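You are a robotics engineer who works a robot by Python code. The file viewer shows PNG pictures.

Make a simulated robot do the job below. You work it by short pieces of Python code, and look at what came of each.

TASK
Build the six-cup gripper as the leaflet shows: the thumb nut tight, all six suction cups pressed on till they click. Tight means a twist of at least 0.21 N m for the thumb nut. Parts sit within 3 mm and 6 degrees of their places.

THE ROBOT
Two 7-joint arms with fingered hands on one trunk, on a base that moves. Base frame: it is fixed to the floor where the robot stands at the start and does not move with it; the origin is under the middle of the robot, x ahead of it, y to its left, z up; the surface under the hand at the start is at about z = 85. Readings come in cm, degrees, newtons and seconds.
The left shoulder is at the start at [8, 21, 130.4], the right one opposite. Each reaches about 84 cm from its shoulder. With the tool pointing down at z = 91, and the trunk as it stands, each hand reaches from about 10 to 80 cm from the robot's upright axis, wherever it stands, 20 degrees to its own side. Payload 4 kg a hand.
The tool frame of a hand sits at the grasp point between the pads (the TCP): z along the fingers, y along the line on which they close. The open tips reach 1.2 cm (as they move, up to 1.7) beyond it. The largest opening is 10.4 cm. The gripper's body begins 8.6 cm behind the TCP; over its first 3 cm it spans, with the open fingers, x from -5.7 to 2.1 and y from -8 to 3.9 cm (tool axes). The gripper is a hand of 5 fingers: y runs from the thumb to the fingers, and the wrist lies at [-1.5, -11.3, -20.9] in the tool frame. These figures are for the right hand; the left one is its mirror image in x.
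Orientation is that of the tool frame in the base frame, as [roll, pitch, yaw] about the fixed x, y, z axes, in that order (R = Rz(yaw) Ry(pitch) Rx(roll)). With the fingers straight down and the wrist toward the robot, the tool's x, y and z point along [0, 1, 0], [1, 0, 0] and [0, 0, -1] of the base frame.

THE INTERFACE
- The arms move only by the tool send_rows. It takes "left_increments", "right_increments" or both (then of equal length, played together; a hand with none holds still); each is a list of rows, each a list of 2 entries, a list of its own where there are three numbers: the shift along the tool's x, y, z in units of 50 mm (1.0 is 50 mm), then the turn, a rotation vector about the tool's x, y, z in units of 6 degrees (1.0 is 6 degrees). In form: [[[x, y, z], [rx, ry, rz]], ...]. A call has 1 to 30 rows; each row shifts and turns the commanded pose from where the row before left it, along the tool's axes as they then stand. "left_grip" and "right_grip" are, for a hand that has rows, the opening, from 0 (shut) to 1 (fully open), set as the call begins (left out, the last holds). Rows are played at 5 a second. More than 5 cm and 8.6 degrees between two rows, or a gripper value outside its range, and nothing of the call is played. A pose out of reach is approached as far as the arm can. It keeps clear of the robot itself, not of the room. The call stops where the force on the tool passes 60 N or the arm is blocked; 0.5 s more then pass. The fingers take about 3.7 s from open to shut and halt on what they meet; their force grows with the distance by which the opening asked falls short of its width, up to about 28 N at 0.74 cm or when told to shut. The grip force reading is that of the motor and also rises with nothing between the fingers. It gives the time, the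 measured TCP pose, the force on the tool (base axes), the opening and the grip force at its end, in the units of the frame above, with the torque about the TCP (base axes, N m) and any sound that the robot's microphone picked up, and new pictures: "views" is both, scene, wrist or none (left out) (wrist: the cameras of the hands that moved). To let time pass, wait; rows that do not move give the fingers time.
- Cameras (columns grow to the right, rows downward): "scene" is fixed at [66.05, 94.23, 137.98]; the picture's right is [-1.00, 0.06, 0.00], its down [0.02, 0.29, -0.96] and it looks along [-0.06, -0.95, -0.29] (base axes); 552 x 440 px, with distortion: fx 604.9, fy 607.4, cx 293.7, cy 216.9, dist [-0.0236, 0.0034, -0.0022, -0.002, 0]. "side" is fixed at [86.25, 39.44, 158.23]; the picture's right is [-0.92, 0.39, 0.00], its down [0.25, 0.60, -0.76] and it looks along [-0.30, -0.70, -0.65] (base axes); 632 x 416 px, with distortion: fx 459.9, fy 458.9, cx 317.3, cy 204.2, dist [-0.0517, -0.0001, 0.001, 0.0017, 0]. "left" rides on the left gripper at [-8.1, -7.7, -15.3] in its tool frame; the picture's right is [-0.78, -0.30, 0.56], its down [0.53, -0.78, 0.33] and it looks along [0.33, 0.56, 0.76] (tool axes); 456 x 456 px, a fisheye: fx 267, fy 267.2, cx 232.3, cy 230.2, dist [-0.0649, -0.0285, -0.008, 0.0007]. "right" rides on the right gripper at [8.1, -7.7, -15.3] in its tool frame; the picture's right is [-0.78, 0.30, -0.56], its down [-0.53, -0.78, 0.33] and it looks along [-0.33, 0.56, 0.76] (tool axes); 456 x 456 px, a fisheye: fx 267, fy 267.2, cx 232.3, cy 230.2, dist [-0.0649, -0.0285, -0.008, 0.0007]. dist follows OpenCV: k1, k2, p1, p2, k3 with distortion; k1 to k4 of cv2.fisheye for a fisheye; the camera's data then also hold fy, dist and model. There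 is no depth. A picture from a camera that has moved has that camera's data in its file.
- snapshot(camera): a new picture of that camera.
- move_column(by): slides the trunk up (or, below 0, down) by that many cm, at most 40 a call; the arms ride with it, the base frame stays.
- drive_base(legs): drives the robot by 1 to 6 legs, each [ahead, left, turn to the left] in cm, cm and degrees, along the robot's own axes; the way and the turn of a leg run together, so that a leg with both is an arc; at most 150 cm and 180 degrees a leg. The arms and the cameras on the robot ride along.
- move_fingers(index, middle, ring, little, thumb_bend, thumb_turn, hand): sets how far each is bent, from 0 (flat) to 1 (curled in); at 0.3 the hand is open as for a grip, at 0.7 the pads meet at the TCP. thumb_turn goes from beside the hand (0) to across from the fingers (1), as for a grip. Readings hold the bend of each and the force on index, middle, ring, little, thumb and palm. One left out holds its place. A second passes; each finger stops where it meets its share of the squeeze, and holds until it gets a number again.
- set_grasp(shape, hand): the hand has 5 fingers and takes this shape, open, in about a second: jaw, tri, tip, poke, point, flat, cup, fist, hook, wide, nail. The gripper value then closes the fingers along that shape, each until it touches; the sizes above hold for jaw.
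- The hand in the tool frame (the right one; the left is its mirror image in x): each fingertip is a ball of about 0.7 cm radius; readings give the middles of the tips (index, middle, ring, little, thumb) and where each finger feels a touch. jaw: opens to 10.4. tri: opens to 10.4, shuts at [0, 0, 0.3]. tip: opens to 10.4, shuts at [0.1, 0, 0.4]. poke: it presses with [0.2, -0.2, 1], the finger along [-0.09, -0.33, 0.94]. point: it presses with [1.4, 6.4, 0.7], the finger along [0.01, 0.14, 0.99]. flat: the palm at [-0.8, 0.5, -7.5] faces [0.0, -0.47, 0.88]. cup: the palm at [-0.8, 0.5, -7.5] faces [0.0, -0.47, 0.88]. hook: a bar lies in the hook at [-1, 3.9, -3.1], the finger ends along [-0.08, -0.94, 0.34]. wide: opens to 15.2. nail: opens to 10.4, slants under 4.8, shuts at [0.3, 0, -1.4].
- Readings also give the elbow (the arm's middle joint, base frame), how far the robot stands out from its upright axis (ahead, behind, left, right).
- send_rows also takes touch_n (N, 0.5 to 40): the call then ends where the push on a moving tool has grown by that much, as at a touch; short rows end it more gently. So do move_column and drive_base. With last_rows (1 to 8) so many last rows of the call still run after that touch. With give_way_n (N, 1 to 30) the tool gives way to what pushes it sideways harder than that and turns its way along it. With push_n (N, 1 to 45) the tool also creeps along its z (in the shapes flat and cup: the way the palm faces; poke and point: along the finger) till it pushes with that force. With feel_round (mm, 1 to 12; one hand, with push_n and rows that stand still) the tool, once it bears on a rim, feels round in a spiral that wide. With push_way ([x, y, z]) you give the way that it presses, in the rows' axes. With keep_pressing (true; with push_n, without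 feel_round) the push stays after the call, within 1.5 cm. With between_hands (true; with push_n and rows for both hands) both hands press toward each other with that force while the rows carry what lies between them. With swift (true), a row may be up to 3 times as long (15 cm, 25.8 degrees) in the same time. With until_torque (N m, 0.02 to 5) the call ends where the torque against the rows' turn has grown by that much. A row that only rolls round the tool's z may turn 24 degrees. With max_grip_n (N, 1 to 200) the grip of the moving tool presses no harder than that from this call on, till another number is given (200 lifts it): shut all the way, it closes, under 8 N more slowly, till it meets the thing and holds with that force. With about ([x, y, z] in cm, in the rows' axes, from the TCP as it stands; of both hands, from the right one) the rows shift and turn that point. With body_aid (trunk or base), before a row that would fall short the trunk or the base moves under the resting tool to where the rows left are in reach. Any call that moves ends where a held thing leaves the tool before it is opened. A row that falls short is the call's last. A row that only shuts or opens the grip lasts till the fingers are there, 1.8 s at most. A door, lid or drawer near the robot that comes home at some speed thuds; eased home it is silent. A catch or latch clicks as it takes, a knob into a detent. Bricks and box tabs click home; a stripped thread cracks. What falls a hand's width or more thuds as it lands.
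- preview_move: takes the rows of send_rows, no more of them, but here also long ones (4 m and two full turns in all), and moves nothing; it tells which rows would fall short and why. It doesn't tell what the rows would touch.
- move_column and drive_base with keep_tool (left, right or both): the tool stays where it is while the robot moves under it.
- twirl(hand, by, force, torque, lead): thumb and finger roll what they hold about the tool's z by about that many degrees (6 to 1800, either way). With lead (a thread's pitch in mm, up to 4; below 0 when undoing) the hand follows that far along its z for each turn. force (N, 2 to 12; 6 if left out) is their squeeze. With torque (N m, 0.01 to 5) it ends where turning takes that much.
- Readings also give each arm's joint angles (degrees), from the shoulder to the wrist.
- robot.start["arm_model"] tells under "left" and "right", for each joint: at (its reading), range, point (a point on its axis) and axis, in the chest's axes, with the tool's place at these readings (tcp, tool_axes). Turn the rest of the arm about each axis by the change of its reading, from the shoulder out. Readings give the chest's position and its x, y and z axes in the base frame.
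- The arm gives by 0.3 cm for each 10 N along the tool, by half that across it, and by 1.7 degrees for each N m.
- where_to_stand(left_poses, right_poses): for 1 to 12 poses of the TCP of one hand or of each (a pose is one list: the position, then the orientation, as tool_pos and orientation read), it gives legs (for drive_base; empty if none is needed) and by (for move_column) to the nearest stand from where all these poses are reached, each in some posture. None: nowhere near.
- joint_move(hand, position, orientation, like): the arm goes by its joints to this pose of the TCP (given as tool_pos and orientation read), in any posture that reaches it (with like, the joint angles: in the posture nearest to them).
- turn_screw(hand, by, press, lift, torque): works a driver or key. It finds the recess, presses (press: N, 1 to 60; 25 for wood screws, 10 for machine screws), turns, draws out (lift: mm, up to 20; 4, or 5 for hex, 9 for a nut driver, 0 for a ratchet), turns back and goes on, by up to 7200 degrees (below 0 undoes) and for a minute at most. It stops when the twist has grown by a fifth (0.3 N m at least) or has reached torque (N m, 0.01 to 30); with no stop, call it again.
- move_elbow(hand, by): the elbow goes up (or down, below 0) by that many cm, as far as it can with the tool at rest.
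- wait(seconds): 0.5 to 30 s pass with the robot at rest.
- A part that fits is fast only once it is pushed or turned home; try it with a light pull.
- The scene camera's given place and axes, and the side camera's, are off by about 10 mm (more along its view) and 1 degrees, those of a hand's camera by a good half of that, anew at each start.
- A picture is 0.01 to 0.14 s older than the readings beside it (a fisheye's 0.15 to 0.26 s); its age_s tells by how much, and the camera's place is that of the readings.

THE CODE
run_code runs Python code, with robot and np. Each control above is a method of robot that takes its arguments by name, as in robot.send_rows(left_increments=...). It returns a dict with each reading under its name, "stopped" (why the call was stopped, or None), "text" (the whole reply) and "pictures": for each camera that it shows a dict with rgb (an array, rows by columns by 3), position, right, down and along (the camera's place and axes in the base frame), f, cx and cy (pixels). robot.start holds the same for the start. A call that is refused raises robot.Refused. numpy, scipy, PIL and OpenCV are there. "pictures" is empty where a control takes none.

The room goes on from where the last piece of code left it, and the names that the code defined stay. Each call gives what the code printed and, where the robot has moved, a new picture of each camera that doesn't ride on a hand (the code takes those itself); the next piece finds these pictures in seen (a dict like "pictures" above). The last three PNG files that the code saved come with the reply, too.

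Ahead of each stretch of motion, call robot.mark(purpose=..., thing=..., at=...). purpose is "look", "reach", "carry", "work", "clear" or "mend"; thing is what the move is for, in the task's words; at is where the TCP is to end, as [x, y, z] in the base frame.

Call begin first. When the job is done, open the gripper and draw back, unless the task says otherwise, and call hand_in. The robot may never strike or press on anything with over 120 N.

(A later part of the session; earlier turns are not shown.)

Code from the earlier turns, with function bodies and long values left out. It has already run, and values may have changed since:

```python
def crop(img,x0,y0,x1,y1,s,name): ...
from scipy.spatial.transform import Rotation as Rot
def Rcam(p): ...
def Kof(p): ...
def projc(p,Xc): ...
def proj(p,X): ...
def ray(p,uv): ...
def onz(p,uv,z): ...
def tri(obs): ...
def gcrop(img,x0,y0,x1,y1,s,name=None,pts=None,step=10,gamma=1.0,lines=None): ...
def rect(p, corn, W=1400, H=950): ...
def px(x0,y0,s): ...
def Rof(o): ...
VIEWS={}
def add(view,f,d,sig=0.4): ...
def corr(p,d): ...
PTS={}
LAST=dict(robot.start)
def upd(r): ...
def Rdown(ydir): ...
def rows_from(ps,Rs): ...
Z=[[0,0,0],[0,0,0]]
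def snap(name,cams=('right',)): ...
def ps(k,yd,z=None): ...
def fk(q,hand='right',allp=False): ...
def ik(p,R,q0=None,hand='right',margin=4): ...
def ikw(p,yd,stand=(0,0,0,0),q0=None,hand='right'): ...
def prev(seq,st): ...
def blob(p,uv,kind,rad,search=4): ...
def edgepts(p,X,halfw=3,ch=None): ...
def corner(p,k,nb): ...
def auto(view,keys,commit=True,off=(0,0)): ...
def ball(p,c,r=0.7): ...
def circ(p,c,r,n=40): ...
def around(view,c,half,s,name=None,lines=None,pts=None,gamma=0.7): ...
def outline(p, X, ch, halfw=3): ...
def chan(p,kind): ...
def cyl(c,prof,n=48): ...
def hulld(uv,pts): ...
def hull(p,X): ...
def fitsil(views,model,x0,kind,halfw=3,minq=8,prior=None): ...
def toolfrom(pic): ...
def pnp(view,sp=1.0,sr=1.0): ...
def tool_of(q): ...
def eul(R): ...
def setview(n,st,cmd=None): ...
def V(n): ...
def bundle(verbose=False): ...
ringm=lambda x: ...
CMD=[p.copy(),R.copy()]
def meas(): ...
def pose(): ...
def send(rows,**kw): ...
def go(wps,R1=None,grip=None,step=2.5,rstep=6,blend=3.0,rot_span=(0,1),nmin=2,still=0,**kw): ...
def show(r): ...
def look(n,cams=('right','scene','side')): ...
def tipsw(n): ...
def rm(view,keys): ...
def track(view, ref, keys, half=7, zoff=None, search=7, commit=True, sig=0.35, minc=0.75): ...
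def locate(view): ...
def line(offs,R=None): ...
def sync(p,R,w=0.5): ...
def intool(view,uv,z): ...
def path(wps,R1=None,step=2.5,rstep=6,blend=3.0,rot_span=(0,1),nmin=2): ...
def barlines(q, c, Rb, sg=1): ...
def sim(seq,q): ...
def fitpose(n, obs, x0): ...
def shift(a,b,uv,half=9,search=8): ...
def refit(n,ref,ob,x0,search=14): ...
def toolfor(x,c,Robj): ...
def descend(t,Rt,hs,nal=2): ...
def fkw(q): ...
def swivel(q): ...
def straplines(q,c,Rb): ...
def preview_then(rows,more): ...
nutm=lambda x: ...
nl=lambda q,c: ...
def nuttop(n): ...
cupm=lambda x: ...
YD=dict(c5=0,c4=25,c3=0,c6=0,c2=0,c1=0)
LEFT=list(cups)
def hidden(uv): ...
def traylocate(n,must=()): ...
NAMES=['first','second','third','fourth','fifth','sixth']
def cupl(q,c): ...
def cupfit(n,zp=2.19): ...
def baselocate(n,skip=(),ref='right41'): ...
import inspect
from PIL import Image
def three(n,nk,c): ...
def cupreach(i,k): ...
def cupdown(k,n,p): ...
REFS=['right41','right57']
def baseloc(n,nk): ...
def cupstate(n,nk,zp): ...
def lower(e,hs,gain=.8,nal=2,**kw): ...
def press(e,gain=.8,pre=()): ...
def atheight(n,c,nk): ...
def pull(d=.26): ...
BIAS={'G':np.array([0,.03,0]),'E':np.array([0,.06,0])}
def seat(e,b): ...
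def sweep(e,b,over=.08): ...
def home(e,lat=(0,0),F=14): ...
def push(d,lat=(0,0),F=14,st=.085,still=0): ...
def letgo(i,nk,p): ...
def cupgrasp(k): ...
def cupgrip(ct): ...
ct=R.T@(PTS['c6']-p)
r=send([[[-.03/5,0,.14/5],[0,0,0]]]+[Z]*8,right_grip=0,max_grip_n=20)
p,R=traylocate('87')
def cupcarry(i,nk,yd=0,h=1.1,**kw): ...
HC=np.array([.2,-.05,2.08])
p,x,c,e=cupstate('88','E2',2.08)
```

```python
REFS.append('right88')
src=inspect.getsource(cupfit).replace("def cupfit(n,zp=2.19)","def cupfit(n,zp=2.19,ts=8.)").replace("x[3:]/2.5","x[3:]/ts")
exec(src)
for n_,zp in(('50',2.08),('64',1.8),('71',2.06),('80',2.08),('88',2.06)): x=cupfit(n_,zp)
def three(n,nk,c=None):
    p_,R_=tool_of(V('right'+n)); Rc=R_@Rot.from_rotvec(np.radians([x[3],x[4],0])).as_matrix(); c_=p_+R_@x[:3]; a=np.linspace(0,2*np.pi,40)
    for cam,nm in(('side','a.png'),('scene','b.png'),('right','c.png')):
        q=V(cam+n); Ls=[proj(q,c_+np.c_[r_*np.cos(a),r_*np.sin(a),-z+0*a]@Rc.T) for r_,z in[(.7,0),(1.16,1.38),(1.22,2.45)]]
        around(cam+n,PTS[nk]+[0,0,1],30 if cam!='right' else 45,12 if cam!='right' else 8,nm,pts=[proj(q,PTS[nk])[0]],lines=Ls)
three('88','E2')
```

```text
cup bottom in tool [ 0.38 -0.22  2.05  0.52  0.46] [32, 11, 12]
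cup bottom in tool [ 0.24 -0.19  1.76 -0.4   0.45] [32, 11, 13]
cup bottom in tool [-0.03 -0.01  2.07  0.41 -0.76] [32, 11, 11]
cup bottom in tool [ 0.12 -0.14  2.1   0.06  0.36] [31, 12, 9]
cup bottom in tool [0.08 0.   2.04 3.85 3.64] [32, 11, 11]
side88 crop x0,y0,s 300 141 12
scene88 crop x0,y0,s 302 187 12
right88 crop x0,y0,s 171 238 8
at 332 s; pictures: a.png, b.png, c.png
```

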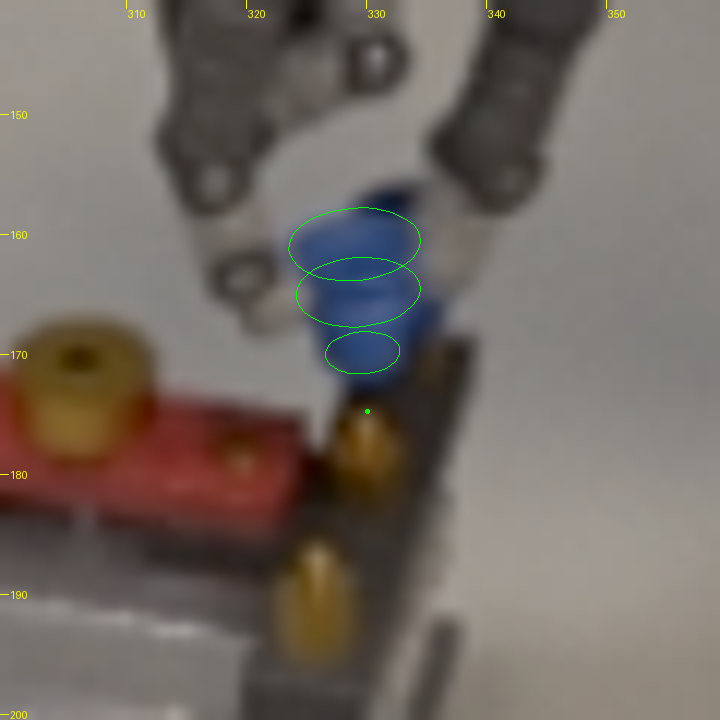

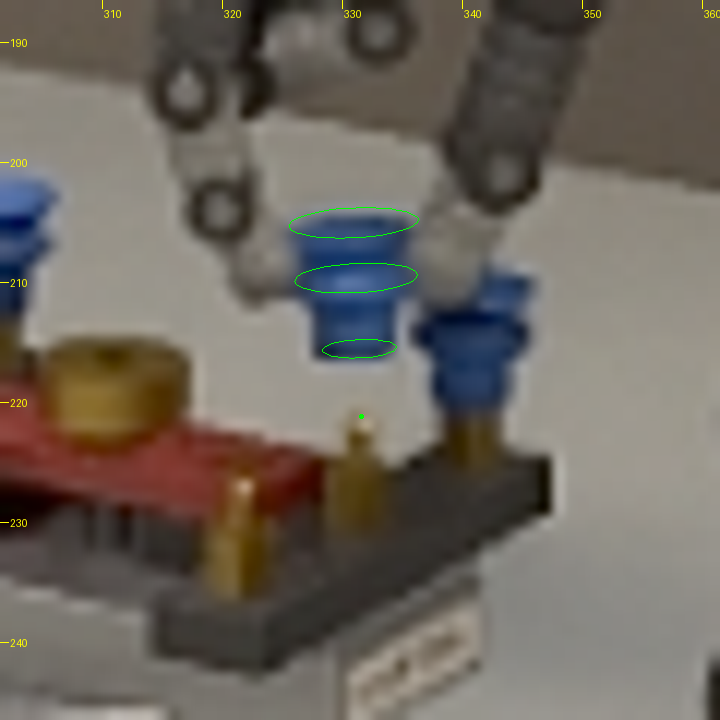

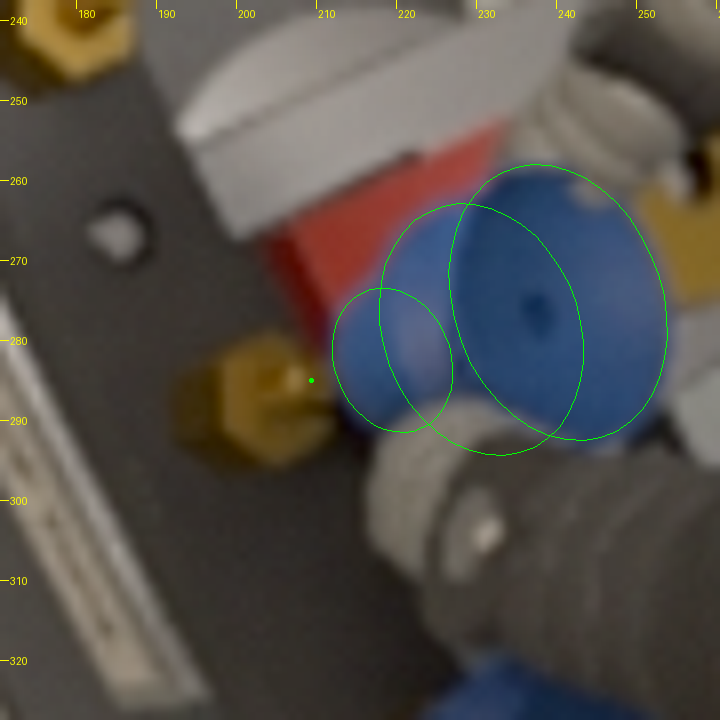

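```python
def lower(e,hs,gain=.8,nal=2,still=0,**kw):
    return send(line([np.r_[-gain*e[:2]*min(1,(i+1)/nal),h-e[2]] for i,h in enumerate(hs)])+[Z]*still,**kw)
def hover(p,x,nk,h=.25):
    tl=np.array([x[3]-.1,x[4]-.4,0]); tl*=(np.linalg.norm(tl)>1.8)*.95
    Rt=Rdown(0)@Rot.from_rotvec(-np.radians(tl)).as_matrix()
    CMD[0]+=(p-CMD[0])*.8
    t=PTS[nk]+BIAS[nk[0]]-Rt@x[:3]; h0=CMD[0][2]-t[2]
    r=send(descend(t,Rt,[h+(h0-h)*s for s in(.75,.45,.2,0)],nal=3)+[Z]*2); show(r); return Rt
robot.mark(purpose='work',thing='fourth suction cup',at=(p-e-[0,0,.85]).round(1).tolist())
Rt=hover(p,x,'E2')
p,x,c,e=cupstate('89','E2',2.06); three('89','E2')
```

```text
meas-cmd [0.01 0.06 0.  ] [-0.13 -0.04  0.2 ]
time: 332.9 | tool_pos: [50.5, -35.92, 97.89] | orientation: [176.4, 3.2, 90.1] | contact_force: [0.3, 0.3, -0.7] | mean force: [-0.2, 0.05, -0.17] | wrist_torque: [-0.01, -0.01, -0.01] | width: 1.95 | grasp_force: 13.3 | finger forces: [12.3, 0.1, 0.0, 0.0, 12.3, 0.1] | fingertips: [[0.03, 1.75, 0.41], [-0.96, -0.17, -5.84], [-2.67, -0.41, -6.58], [-3.76, -0.54, -7.06], [-0.07, -1.62, 0.32]] | touch: [[0.07, 1.3, 0.24], -, -, -, [-0.05, -0.94, 0.27]] | joint angles: [52.4, -8.2, 1.0, 129.1, 19.3, -84.4, -30.5]
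dN [-0.2  0.2] 0.95; E1 [-2.2  0.5] 0.85; D [-0.8 -0.5] 0.99; A [-0.5 -0.5] 1.0; 
right89 tool [ 50.62 -35.97  97.73] [176.42   3.29  89.93] cost 1.4 minus cmd [ 0.13  0.01 -0.16]
cup bottom in tool [ 0.1  -0.01  2.    3.54  3.44] [33, 10, 11]
cup minus nipple [0.12 0.09 0.14]
side89 crop x0,y0,s 300 141 12
scene89 crop x0,y0,s 302 187 12
right89 crop x0,y0,s 182 237 8
at 333 s; pictures: scene, side, a.png, b.png, c.png
```

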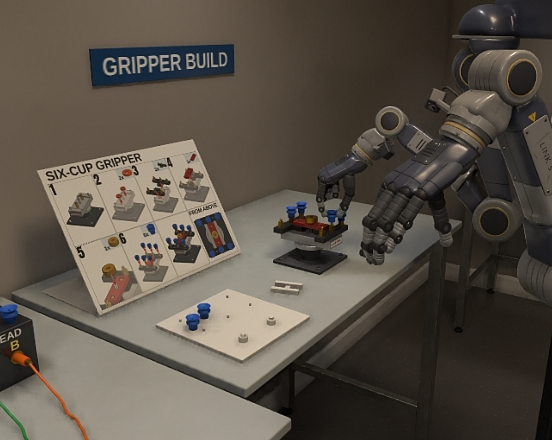

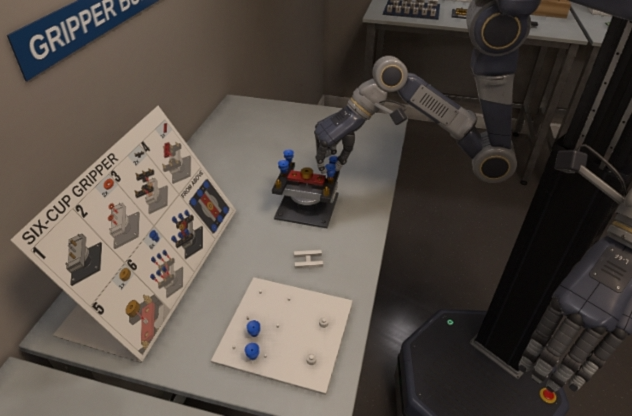

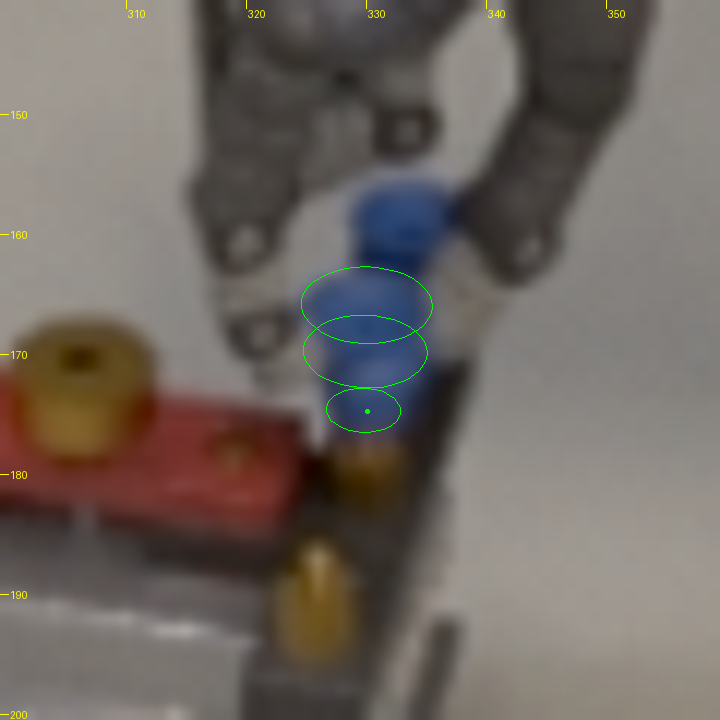

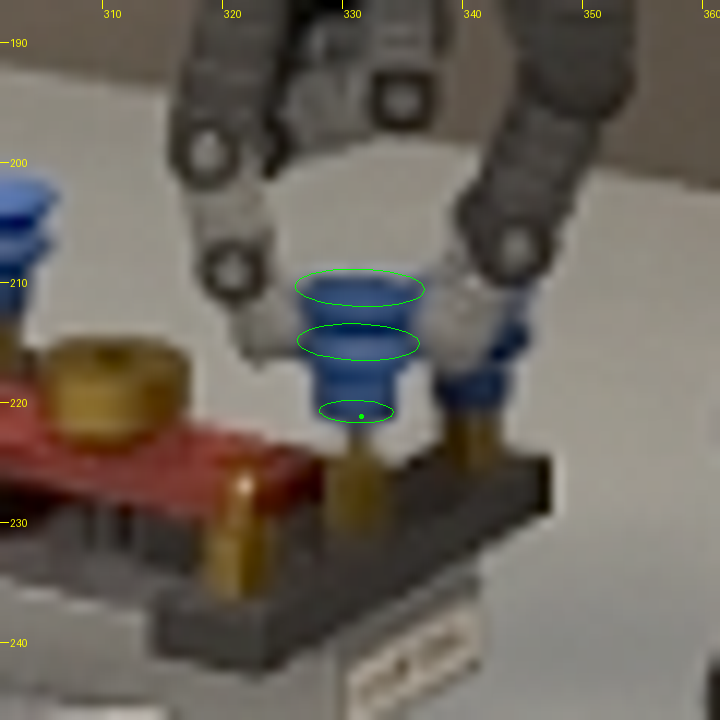

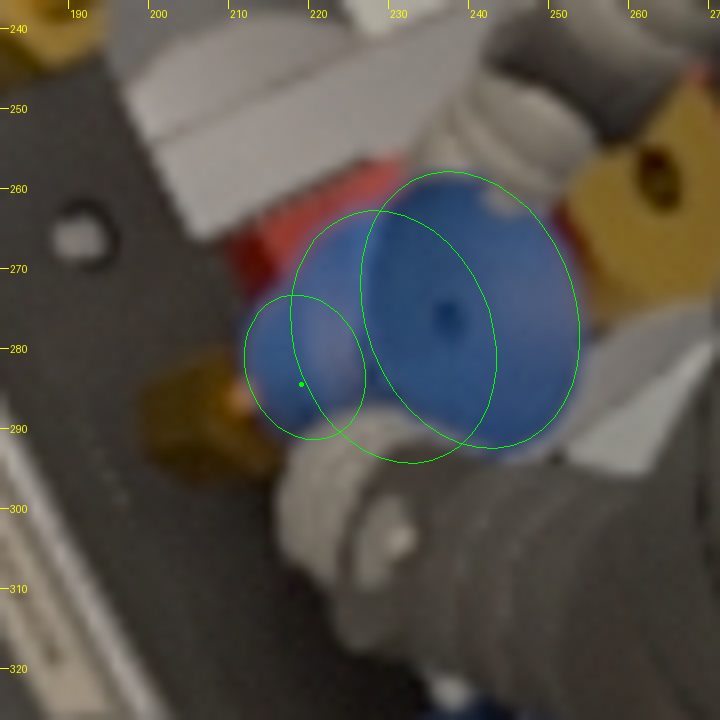

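```python
def enter(e,b,gain=1.0):
    hs=[h for h in [.3,.2] if h<e[2]-.07]+[min(e[2],.13),.09,.04,-.02,-.1,-.2,-.32,-.44,-.56]
    r=lower(e-b,hs,gain=gain,nal=len(hs)-7,touch_n=4); show(r); return r
r=enter(e,BIAS['E']+[.015,0,0])
p,x,c,e=cupstate('90','E2',2.03); three('90','E2')
```

```text
meas-cmd [ 0.09  0.08 -0.15] [-0.13 -0.04  0.1 ]
time: 335.0 | tool_pos: [50.48, -35.93, 97.04] | orientation: [176.4, 3.2, 90.0] | contact_force: [0.4, -0.7, 0.3] | wrist_torque: [-0.03, -0.02, -0.01] | width: 1.94 | grasp_force: 14.2 | finger forces: [12.7, 0.0, 0.0, 0.1, 12.3, 0.1] | fingertips: [[0.04, 1.82, 0.43], [-0.96, -0.17, -5.84], [-2.67, -0.41, -6.58], [-3.76, -0.54, -7.06], [-0.06, -1.51, 0.29]] | touch: [[-0.03, 1.33, 0.21], -, -, -, [-0.06, -1.01, 0.25]] | joint angles: [52.5, -9.5, 1.2, 128.4, 19.6, -82.5, -31.4]
dN [-1.2  0.5] 0.94; E1 [-3.   1.5] 0.8; D [-0.5  0.2] 0.99; A [-0.2  0. ] 1.0; 
right90 tool [ 50.47 -36.01  97.14] [176.4    3.27  89.89] cost 0.7 minus cmd [ 0.09 -0.   -0.05]
cup bottom in tool [ 0.03 -0.    2.03  4.18  1.61] [34, 11, 11]
cup minus nipple [-0.01 -0.02 -0.48]
side90 crop x0,y0,s 300 141 12
scene90 crop x0,y0,s 302 187 12
right90 crop x0,y0,s 187 233 8
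at 335 s; pictures: scene, side, a.png, b.png, c.png
```

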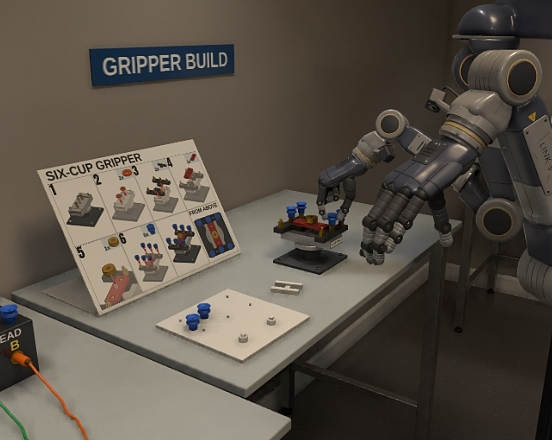

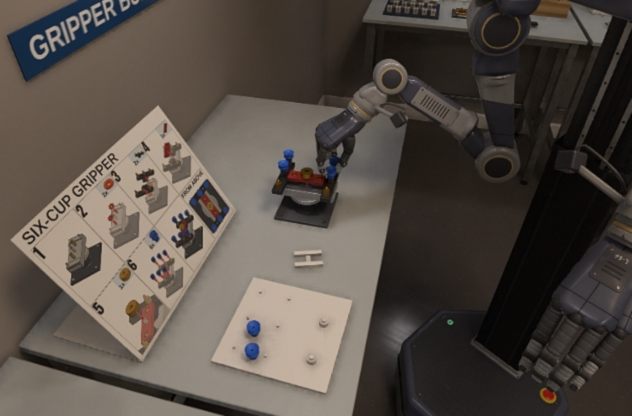

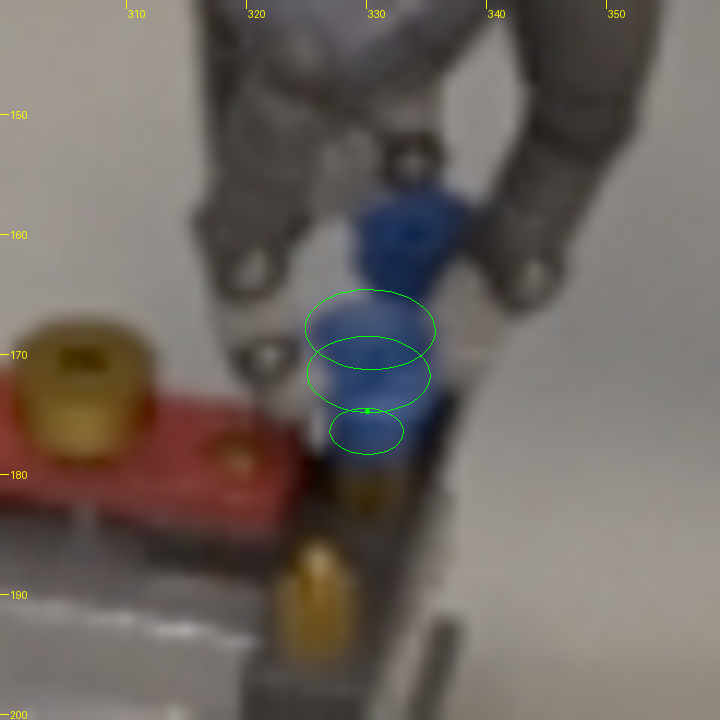

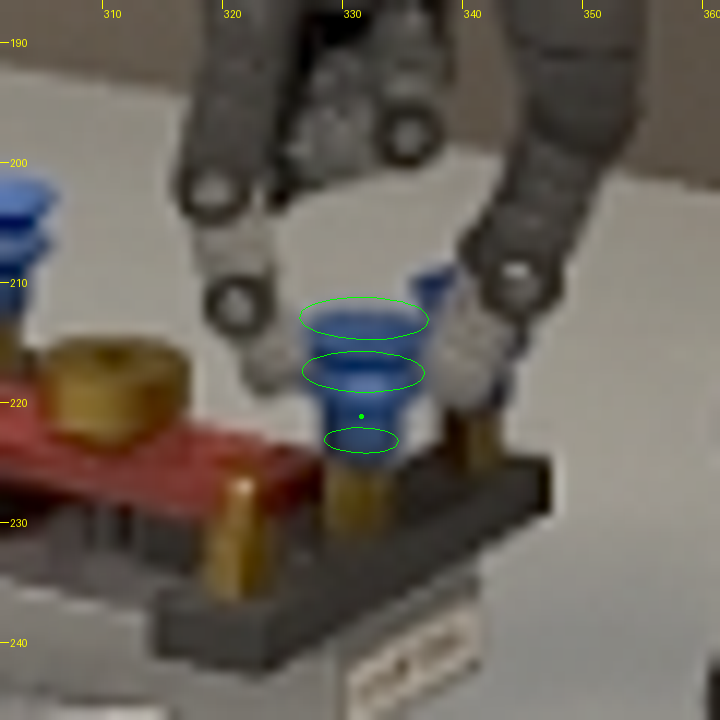

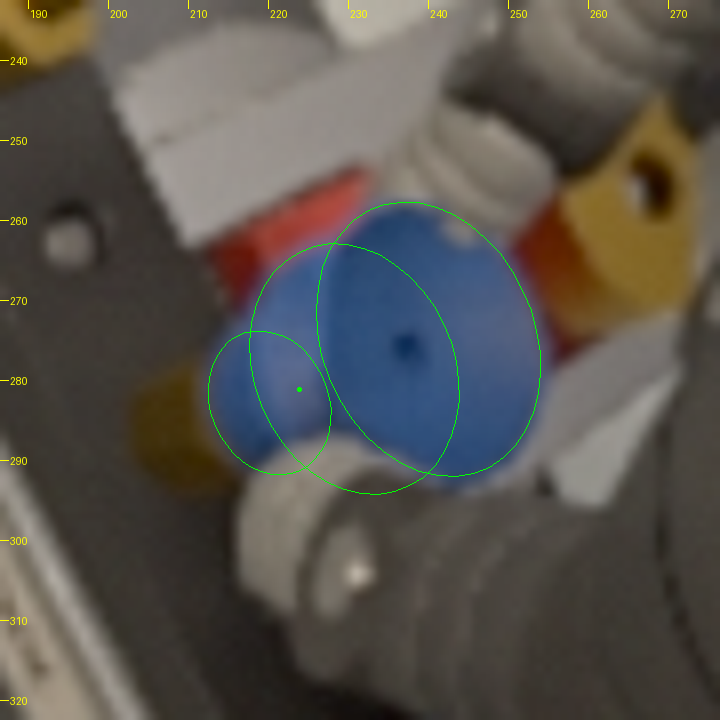

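```python
r=send(line([[.02,-.06,-.04],[.04,-.12,-.08],[.04,-.12,-.12]])+[Z]*2,max_grip_n=20); show(r)
p,x,c,e=cupstate('91','E2',2.03); three('91','E2')
ft=np.array(r['right_fingertips']); 
if x[0]>.08 and abs(ft[0,0]-ft[4,0])<.5:
    r=push(.5)
    p,x,c,e=cupstate('92','E2',2.03); three('92','E2')
```

```text
meas-cmd [ 0.12 -0.07 -0.06] [-0.33 -0.13  0.1 ]
time: 336.3 | tool_pos: [50.55, -36.2, 97.01] | orientation: [176.3, 3.4, 90.0] | contact_force: [0.8, -1.3, 0.4] | mean force: [0.61, -0.67, 0.14] | wrist_torque: [0.01, -0.01, -0.01] | width: 1.89 | grasp_force: 20.0 | finger forces: [18.3, 0.0, 0.0, 0.0, 17.1, 0.0] | fingertips: [[0.01, 1.62, 0.35], [-0.96, -0.17, -5.84], [-2.67, -0.41, -6.58], [-3.76, -0.54, -7.06], [0.47, -1.54, 0.32]] | touch: [[0.04, 1.32, 0.27], -, -, -, [0.42, -1.15, 0.23]] | joint angles: [52.6, -9.4, 1.5, 128.1, 19.8, -82.5, -31.8]
dN [0.5 0. ] 0.96; E1 [-1.8  1. ] 0.76; D [-0.5 -0.2] 0.99; A [-0.2 -0.2] 1.0; 
right91 tool [ 50.47 -36.17  96.9 ] [176.35   3.36  89.79] cost 1.3 minus cmd [ 0.04 -0.04 -0.17]
cup bottom in tool [ 0.29  0.12  1.99 -2.97  2.64] [35, 11, 10]
cup minus nipple [ 0.11  0.08 -0.68]
side91 crop x0,y0,s 300 141 12
scene91 crop x0,y0,s 302 187 12
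right91 crop x0,y0,s 188 231 8
meas-cmd [0.04 0.03 0.4 ] [-0.23 -0.03  0.1 ]
time: 337.7 | tool_pos: [50.47, -36.1, 96.97] | orientation: [176.4, 3.3, 90.0] | contact_force: [-1.2, 0.3, 5.1] | wrist_torque: [-0.01, 0.05, -0.02] | width: 1.97 | grasp_force: 20.0 | finger forces: [18.2, 0.0, 0.1, 0.0, 19.1, 0.0] | fingertips: [[0.01, 1.62, 0.35], [-0.96, -0.17, -5.84], [-2.67, -0.41, -6.58], [-3.76, -0.54, -7.06], [0.18, -1.59, 0.32]] | touch: [[0.05, 1.3, 0.36], -, -, -, [0.08, -1.1, 0.25]] | joint angles: [52.5, -9.4, 1.4, 127.7, 19.8, -82.1, -31.8]
dN [ 0.  -0.2] 0.94; E1 [-1.5  1. ] 0.74; D [ 0.2 -0.5] 0.99; A [ 0.2 -0.5] 0.99; 
right92 tool [ 50.48 -36.12  96.86] [176.38   3.35  89.89] cost 0.5 minus cmd [0.05 0.01 0.29]
cup bottom in tool [ 0.19  0.12  2.   -0.96  3.79] [35, 11, 11]
cup minus nipple [ 0.11  0.03 -0.73]
side92 crop x0,y0,s 300 141 12
scene92 crop x0,y0,s 302 187 12
right92 crop x0,y0,s 189 232 8
at 338 s; pictures: scene, side, a.png, b.png, c.png
```

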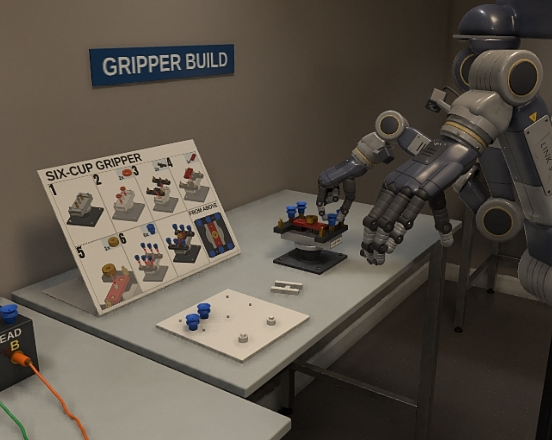

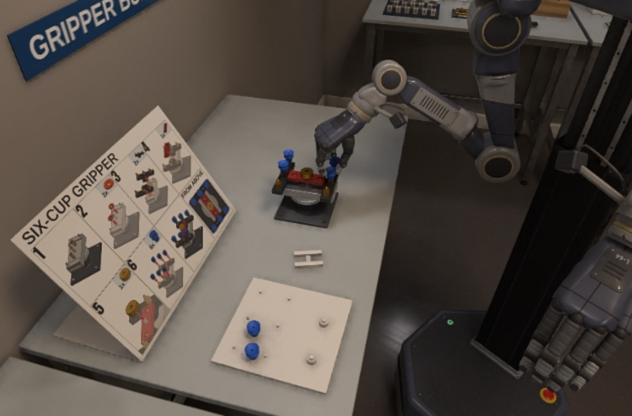

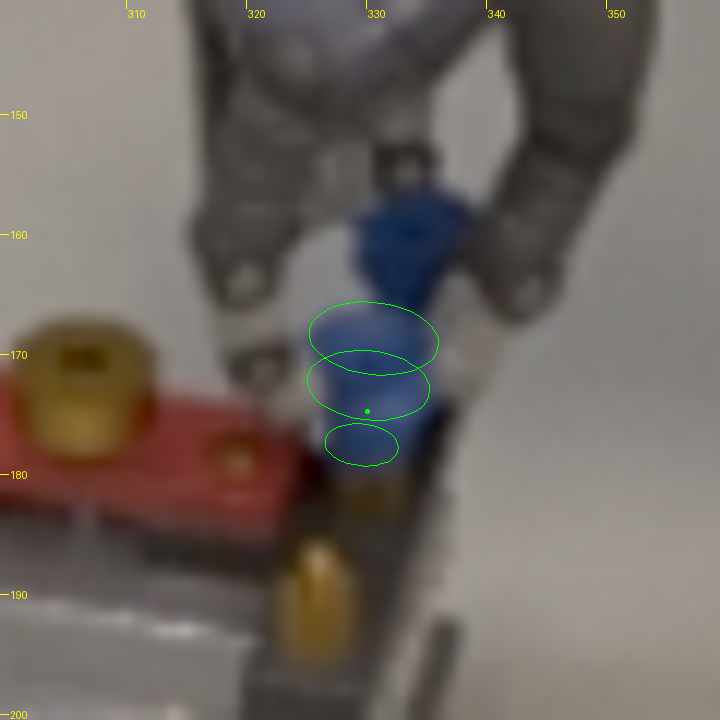

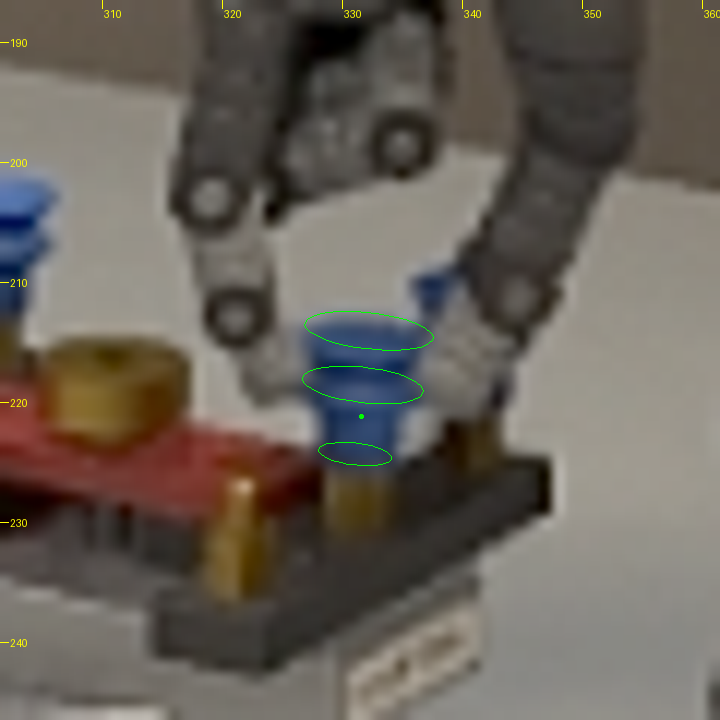

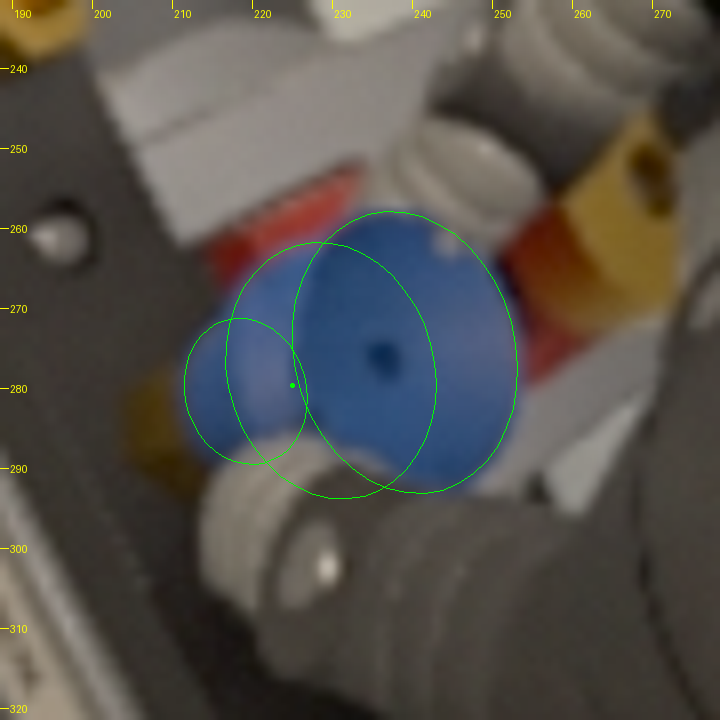

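```python
r=push(.6,(.04,-.02),F=9.5,st=.075)
p,x,c,e=cupstate('93','E2',2.0); three('93','E2')
```

```text
meas-cmd [-0.04  0.13  0.76] [-0.33 -0.33  0.01]
time: 339.5 | tool_pos: [50.43, -36.02, 96.73] | orientation: [176.1, 3.4, 89.9] | contact_force: [-1.7, 1.2, 12.9] | wrist_torque: [0.01, 0.05, -0.05] | width: 1.96 | grasp_force: 20.3 | finger forces: [19.6, 0.0, 0.1, 0.0, 21.6, 0.1] | fingertips: [[0.01, 1.62, 0.35], [-0.96, -0.17, -5.84], [-2.67, -0.41, -6.58], [-3.76, -0.54, -7.06], [-0.12, -1.49, 0.24]] | touch: [[-0.02, 1.38, 0.37], -, -, -, [-0.13, -1.12, 0.33]] | joint angles: [52.4, -9.9, 1.4, 127.4, 19.8, -81.1, -31.9] | heard: snap
dN [0.8 0.2] 0.94; E1 [-1.2  1.2] 0.74; D [ 0.2 -0.5] 0.99; A [ 0.2 -0.8] 1.0; 
right93 tool [ 50.47 -36.    96.62] [176.08   3.47  89.82] cost 1.2 minus cmd [0.   0.15 0.65]
cup bottom in tool [0.1  0.05 1.87 0.45 3.79] [34, 11, 12]
cup minus nipple [ 0.04  0.07 -0.85]
side93 crop x0,y0,s 300 141 12
scene93 crop x0,y0,s 302 187 12
right93 crop x0,y0,s 192 232 8
at 340 s; pictures: scene, side, a.png, b.png, c.png
```

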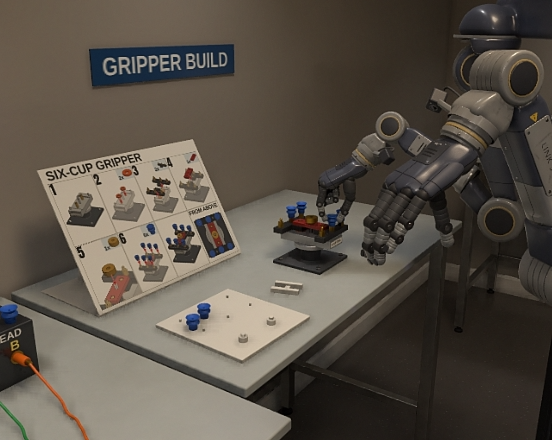

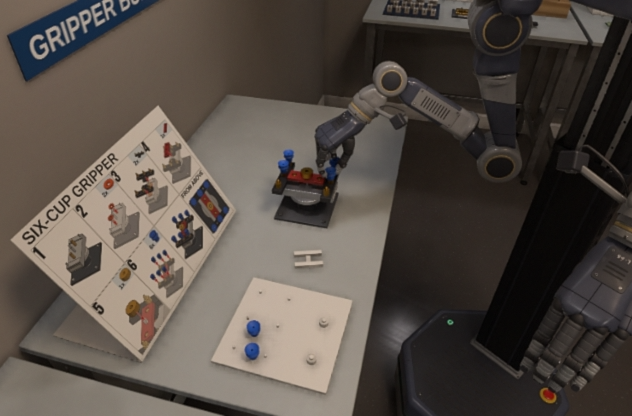

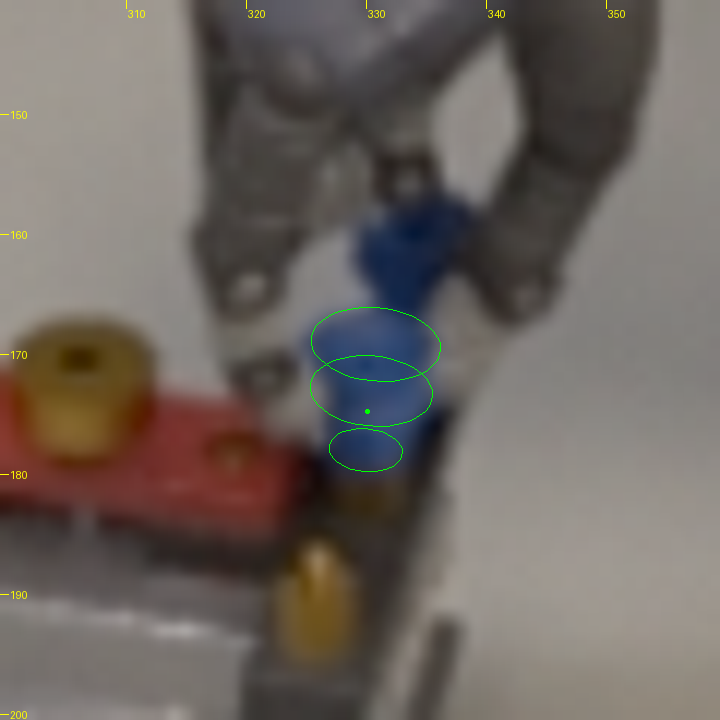

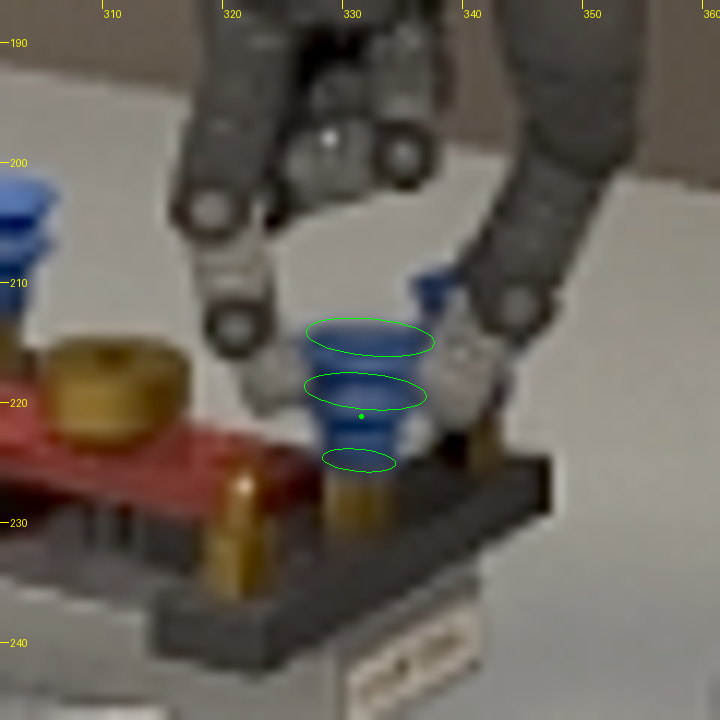

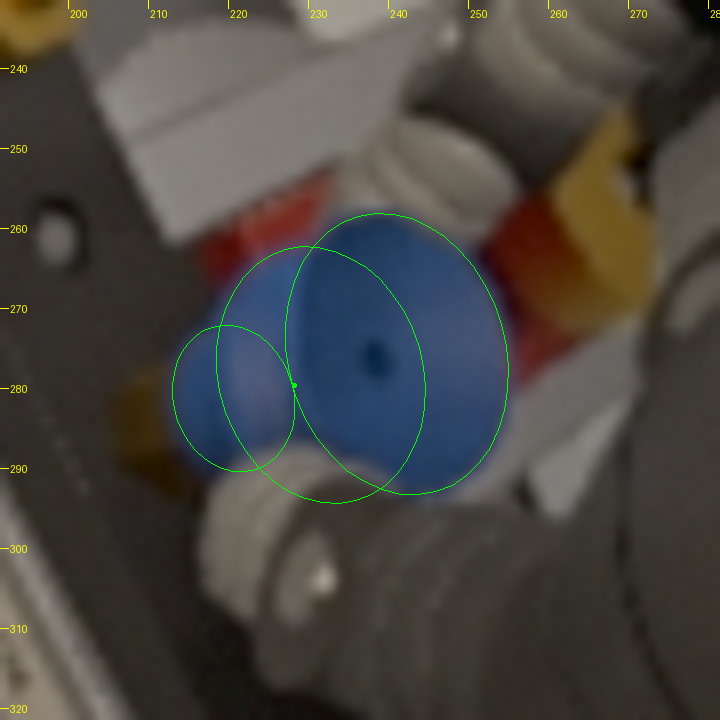

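```python
def pulltest(F0):
    if F0>4.5:
        d=F0*.045; n=int(np.ceil(d/.13)); r=send(line([[0,0,d*(i+1)/n] for i in range(n)])+[Z]); show(r); F0=r['right_contact_force'][2]
        if 'pop' in r['text'] or F0<-2: return r,'pop' not in r['text']
    r=send(line([[0,0,.045*(i+1)] for i in range(15)]),touch_n=float(np.clip(F0+2.3,1.8,7))); show(r)
    return r,bool(r['stopped']) and 'pop' not in r['text']
r,ok=pulltest(12.9)
p,x,c,e=cupstate('94','E2',1.92); three('94','E2')
print(ok)
```

```text
meas-cmd [-0.07 -0.02  0.27] [-0.33 -0.03  0.1 ]
time: 341.0 | tool_pos: [50.4, -36.17, 96.82] | orientation: [176.4, 3.4, 90.0] | contact_force: [-1.3, 2.5, 2.7] | wrist_torque: [0.02, 0.07, 0.0] | width: 1.96 | grasp_force: 20.3 | finger forces: [17.8, 0.0, 0.1, 0.0, 20.2, 0.0] | fingertips: [[0.01, 1.62, 0.35], [-0.96, -0.17, -5.84], [-2.67, -0.41, -6.58], [-3.76, -0.54, -7.06], [-0.09, -1.6, 0.31]] | touch: [[0.03, 1.28, 0.31], -, -, -, [-0.11, -1.09, 0.34]] | joint angles: [52.4, -9.4, 1.5, 127.5, 19.8, -82.0, -31.7]
time: 344.1 | tool_pos: [50.38, -36.22, 96.87] | orientation: [176.5, 3.3, 90.1] | contact_force: [-1.5, 1.9, -2.1] | wrist_torque: [-0.02, 0.05, 0.03] | width: 1.96 | grasp_force: 19.5 | finger forces: [17.4, 0.1, 0.0, 0.1, 17.8, 0.0] | fingertips: [[0.07, 1.73, 0.4], [-0.96, -0.17, -5.84], [-2.67, -0.41, -6.58], [-3.76, -0.54, -7.06], [0.04, -1.52, 0.32]] | touch: [[0.05, 1.27, 0.26], -, -, -, [-0.01, -1.11, 0.31]] | joint angles: [52.3, -9.4, 1.6, 127.8, 19.8, -82.2, -31.7] | stopped in row 13 (right hand): the force on the tool changed by as much as was asked; the commanded pose now lies on the row's line, as far along as the tool got
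dN [0.2 2.2] 0.94; E1 [0. 3.] 0.75; D [0.  0.2] 0.99; A [ 0.  -0.2] 1.0; 
right94 tool [ 50.5  -36.12  96.78] [176.49   3.34  89.95] cost 2.3 minus cmd [ 0.12  0.1  -0.09]
cup bottom in tool [ 0.17 -0.01  1.97  2.32  3.22] [33, 11, 11]
cup minus nipple [-0.01  0.   -0.79]
side94 crop x0,y0,s 300 141 12
scene94 crop x0,y0,s 302 187 12
right94 crop x0,y0,s 189 232 8
True
at 344 s; pictures: scene, side, a.png, b.png, c.png
```

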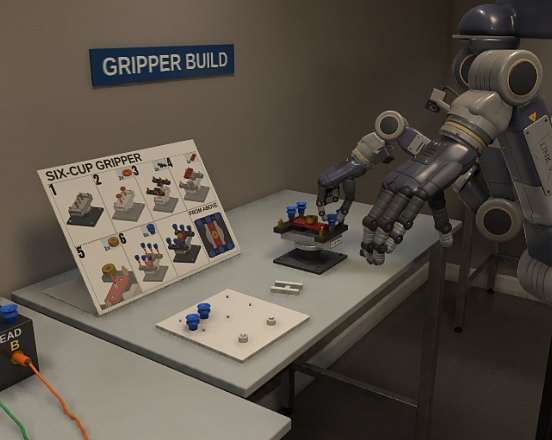

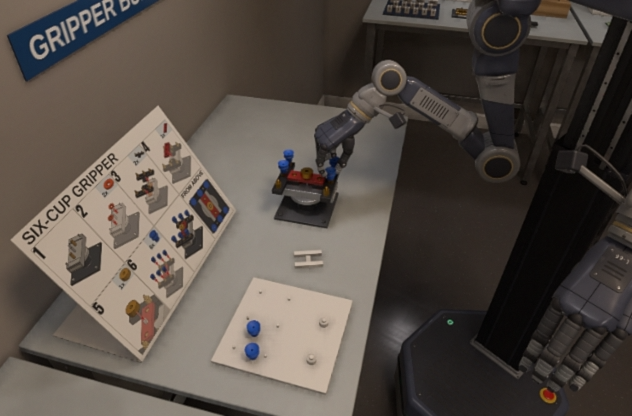

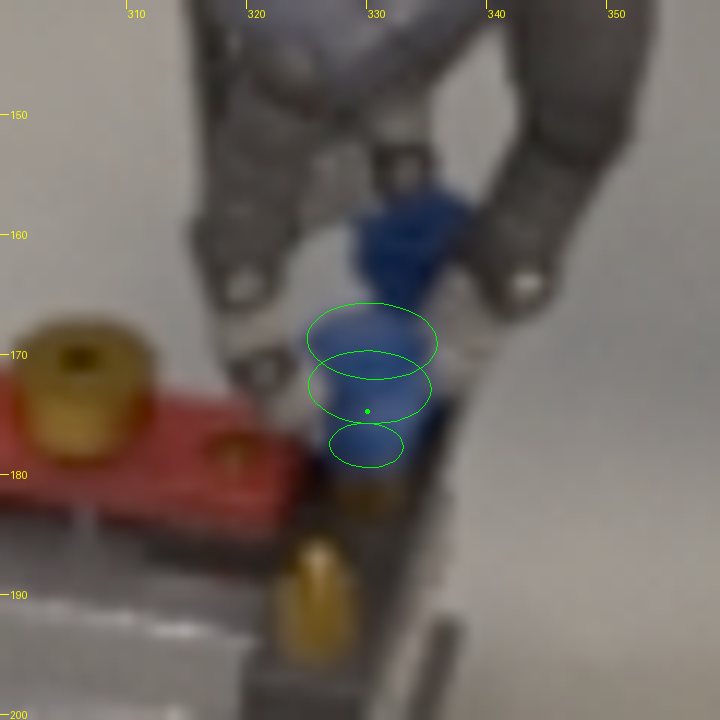

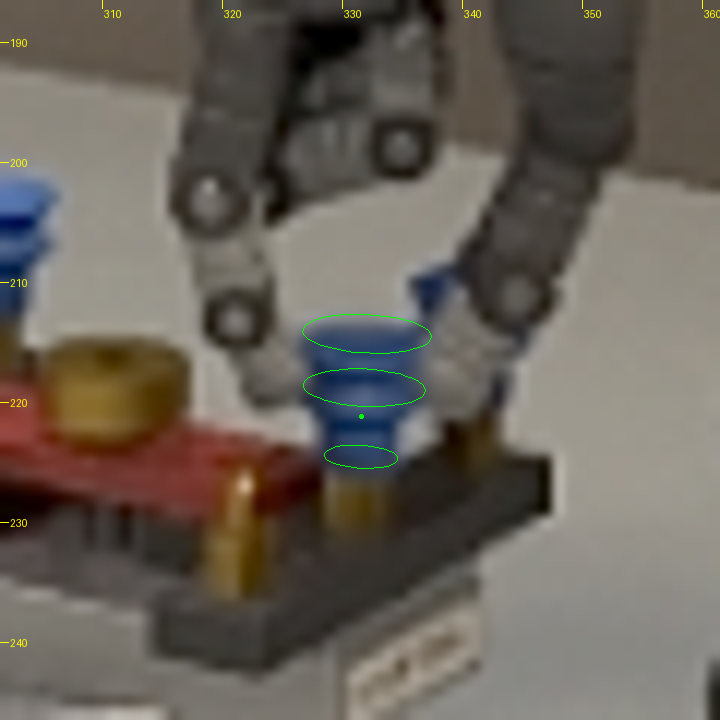

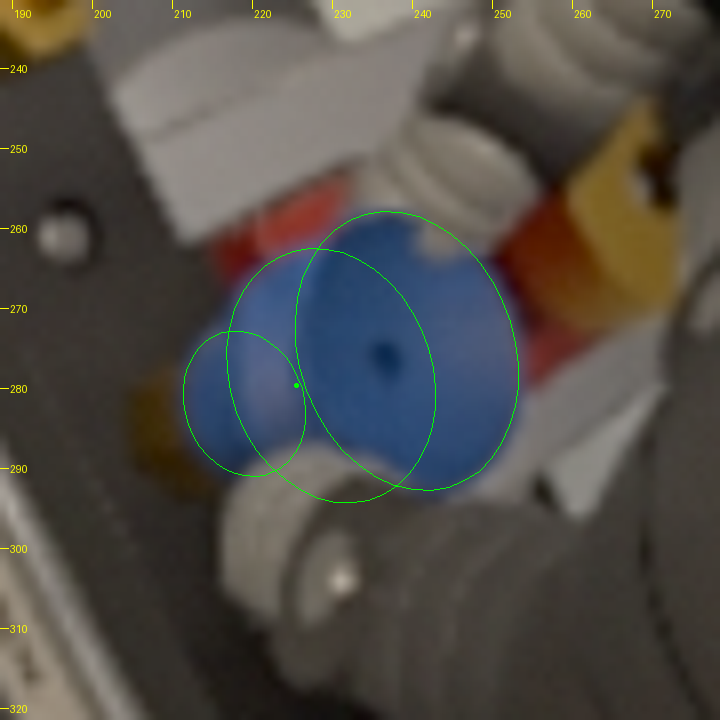

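```python
r=letgo(3,'E2',p-[0,0,.05])
def cupreach(i,k):
    p,R=pose(); t=cupgrasp(k)
    robot.mark(purpose='reach',thing=NAMES[i]+' suction cup',at=t.round(1).tolist())
    r=go([p+[0,0,4.2],np.r_[t[:2],99.5],t+[0,0,2.2]],Rdown(YD[k]),step=3,blend=[2,5],rot_span=(.15,.85),still=2); show(r); return t
if 'pop' not in r['text'] and r['right_width']>3:
    t=cupreach(4,'c2')
    look('95'); p,R=traylocate('95',must=['c2'])
    around('side95',PTS['st'],50,8,'a.png')
    Image.fromarray(V('right95')['rgb']).resize((912,912),Image.LANCZOS).save('c.png')
    print(LAST['right_elbow'])
```

```text
meas-cmd [ 0.04 -0.01  0.08] [-0.1  -0.1  -0.19]
time: 345.6 | tool_pos: [50.54, -36.13, 96.93] | orientation: [176.4, 3.4, 89.9] | contact_force: [0.4, -0.5, -0.4] | mean force: [-0.34, 1.29, -0.35] | wrist_torque: [-0.06, 0.02, -0.05] | width: 3.96 | grasp_force: 0.2 | finger forces: [0.0, 0.1, 0.0, 0.0, 0.0, 0.0] | fingertips: [[0.0, 2.69, 0.35], [-0.89, -0.44, -4.78], [-2.46, -0.68, -5.57], [-3.63, -0.78, -6.19], [-0.06, -2.77, 0.37]] | joint angles: [52.3, -9.2, 1.7, 127.6, 19.9, -82.2, -31.8]
meas-cmd [ 0.14 -0.03  0.1 ] [ 0.2 -0.1 -0.1]
time: 351.1 | tool_pos: [77.82, -9.2, 90.15] | orientation: [179.9, -0.2, 89.9] | contact_force: [-0.2, 0.0, 0.7] | mean force: [0.16, 0.32, 0.09] | wrist_torque: [-0.02, 0.0, -0.02] | width: 3.96 | grasp_force: 0.1 | finger forces: [0.1, 0.0, 0.0, 0.0, 0.0, 0.0] | fingertips: [[0.0, 2.69, 0.35], [-0.89, -0.44, -4.78], [-2.49, -0.69, -5.5], [-3.63, -0.78, -6.19], [-0.06, -2.77, 0.37]] | joint angles: [10.9, 38.8, -19.9, 59.7, -4.6, -63.2, 29.0]
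c1 [1.7 0.6] 40; c2 [1.8 0.6] 30; B [0.5 0.8] 0; 
right95 tool [77.78 -9.1  90.02] [179.94  -0.19  89.85] cost 0.9 minus cmd [ 0.1   0.07 -0.03]
side95 crop x0,y0,s 256 122 8
[39.68, -23.79, 105.89]
at 351 s; pictures: scene, side, a.png, c.png
```

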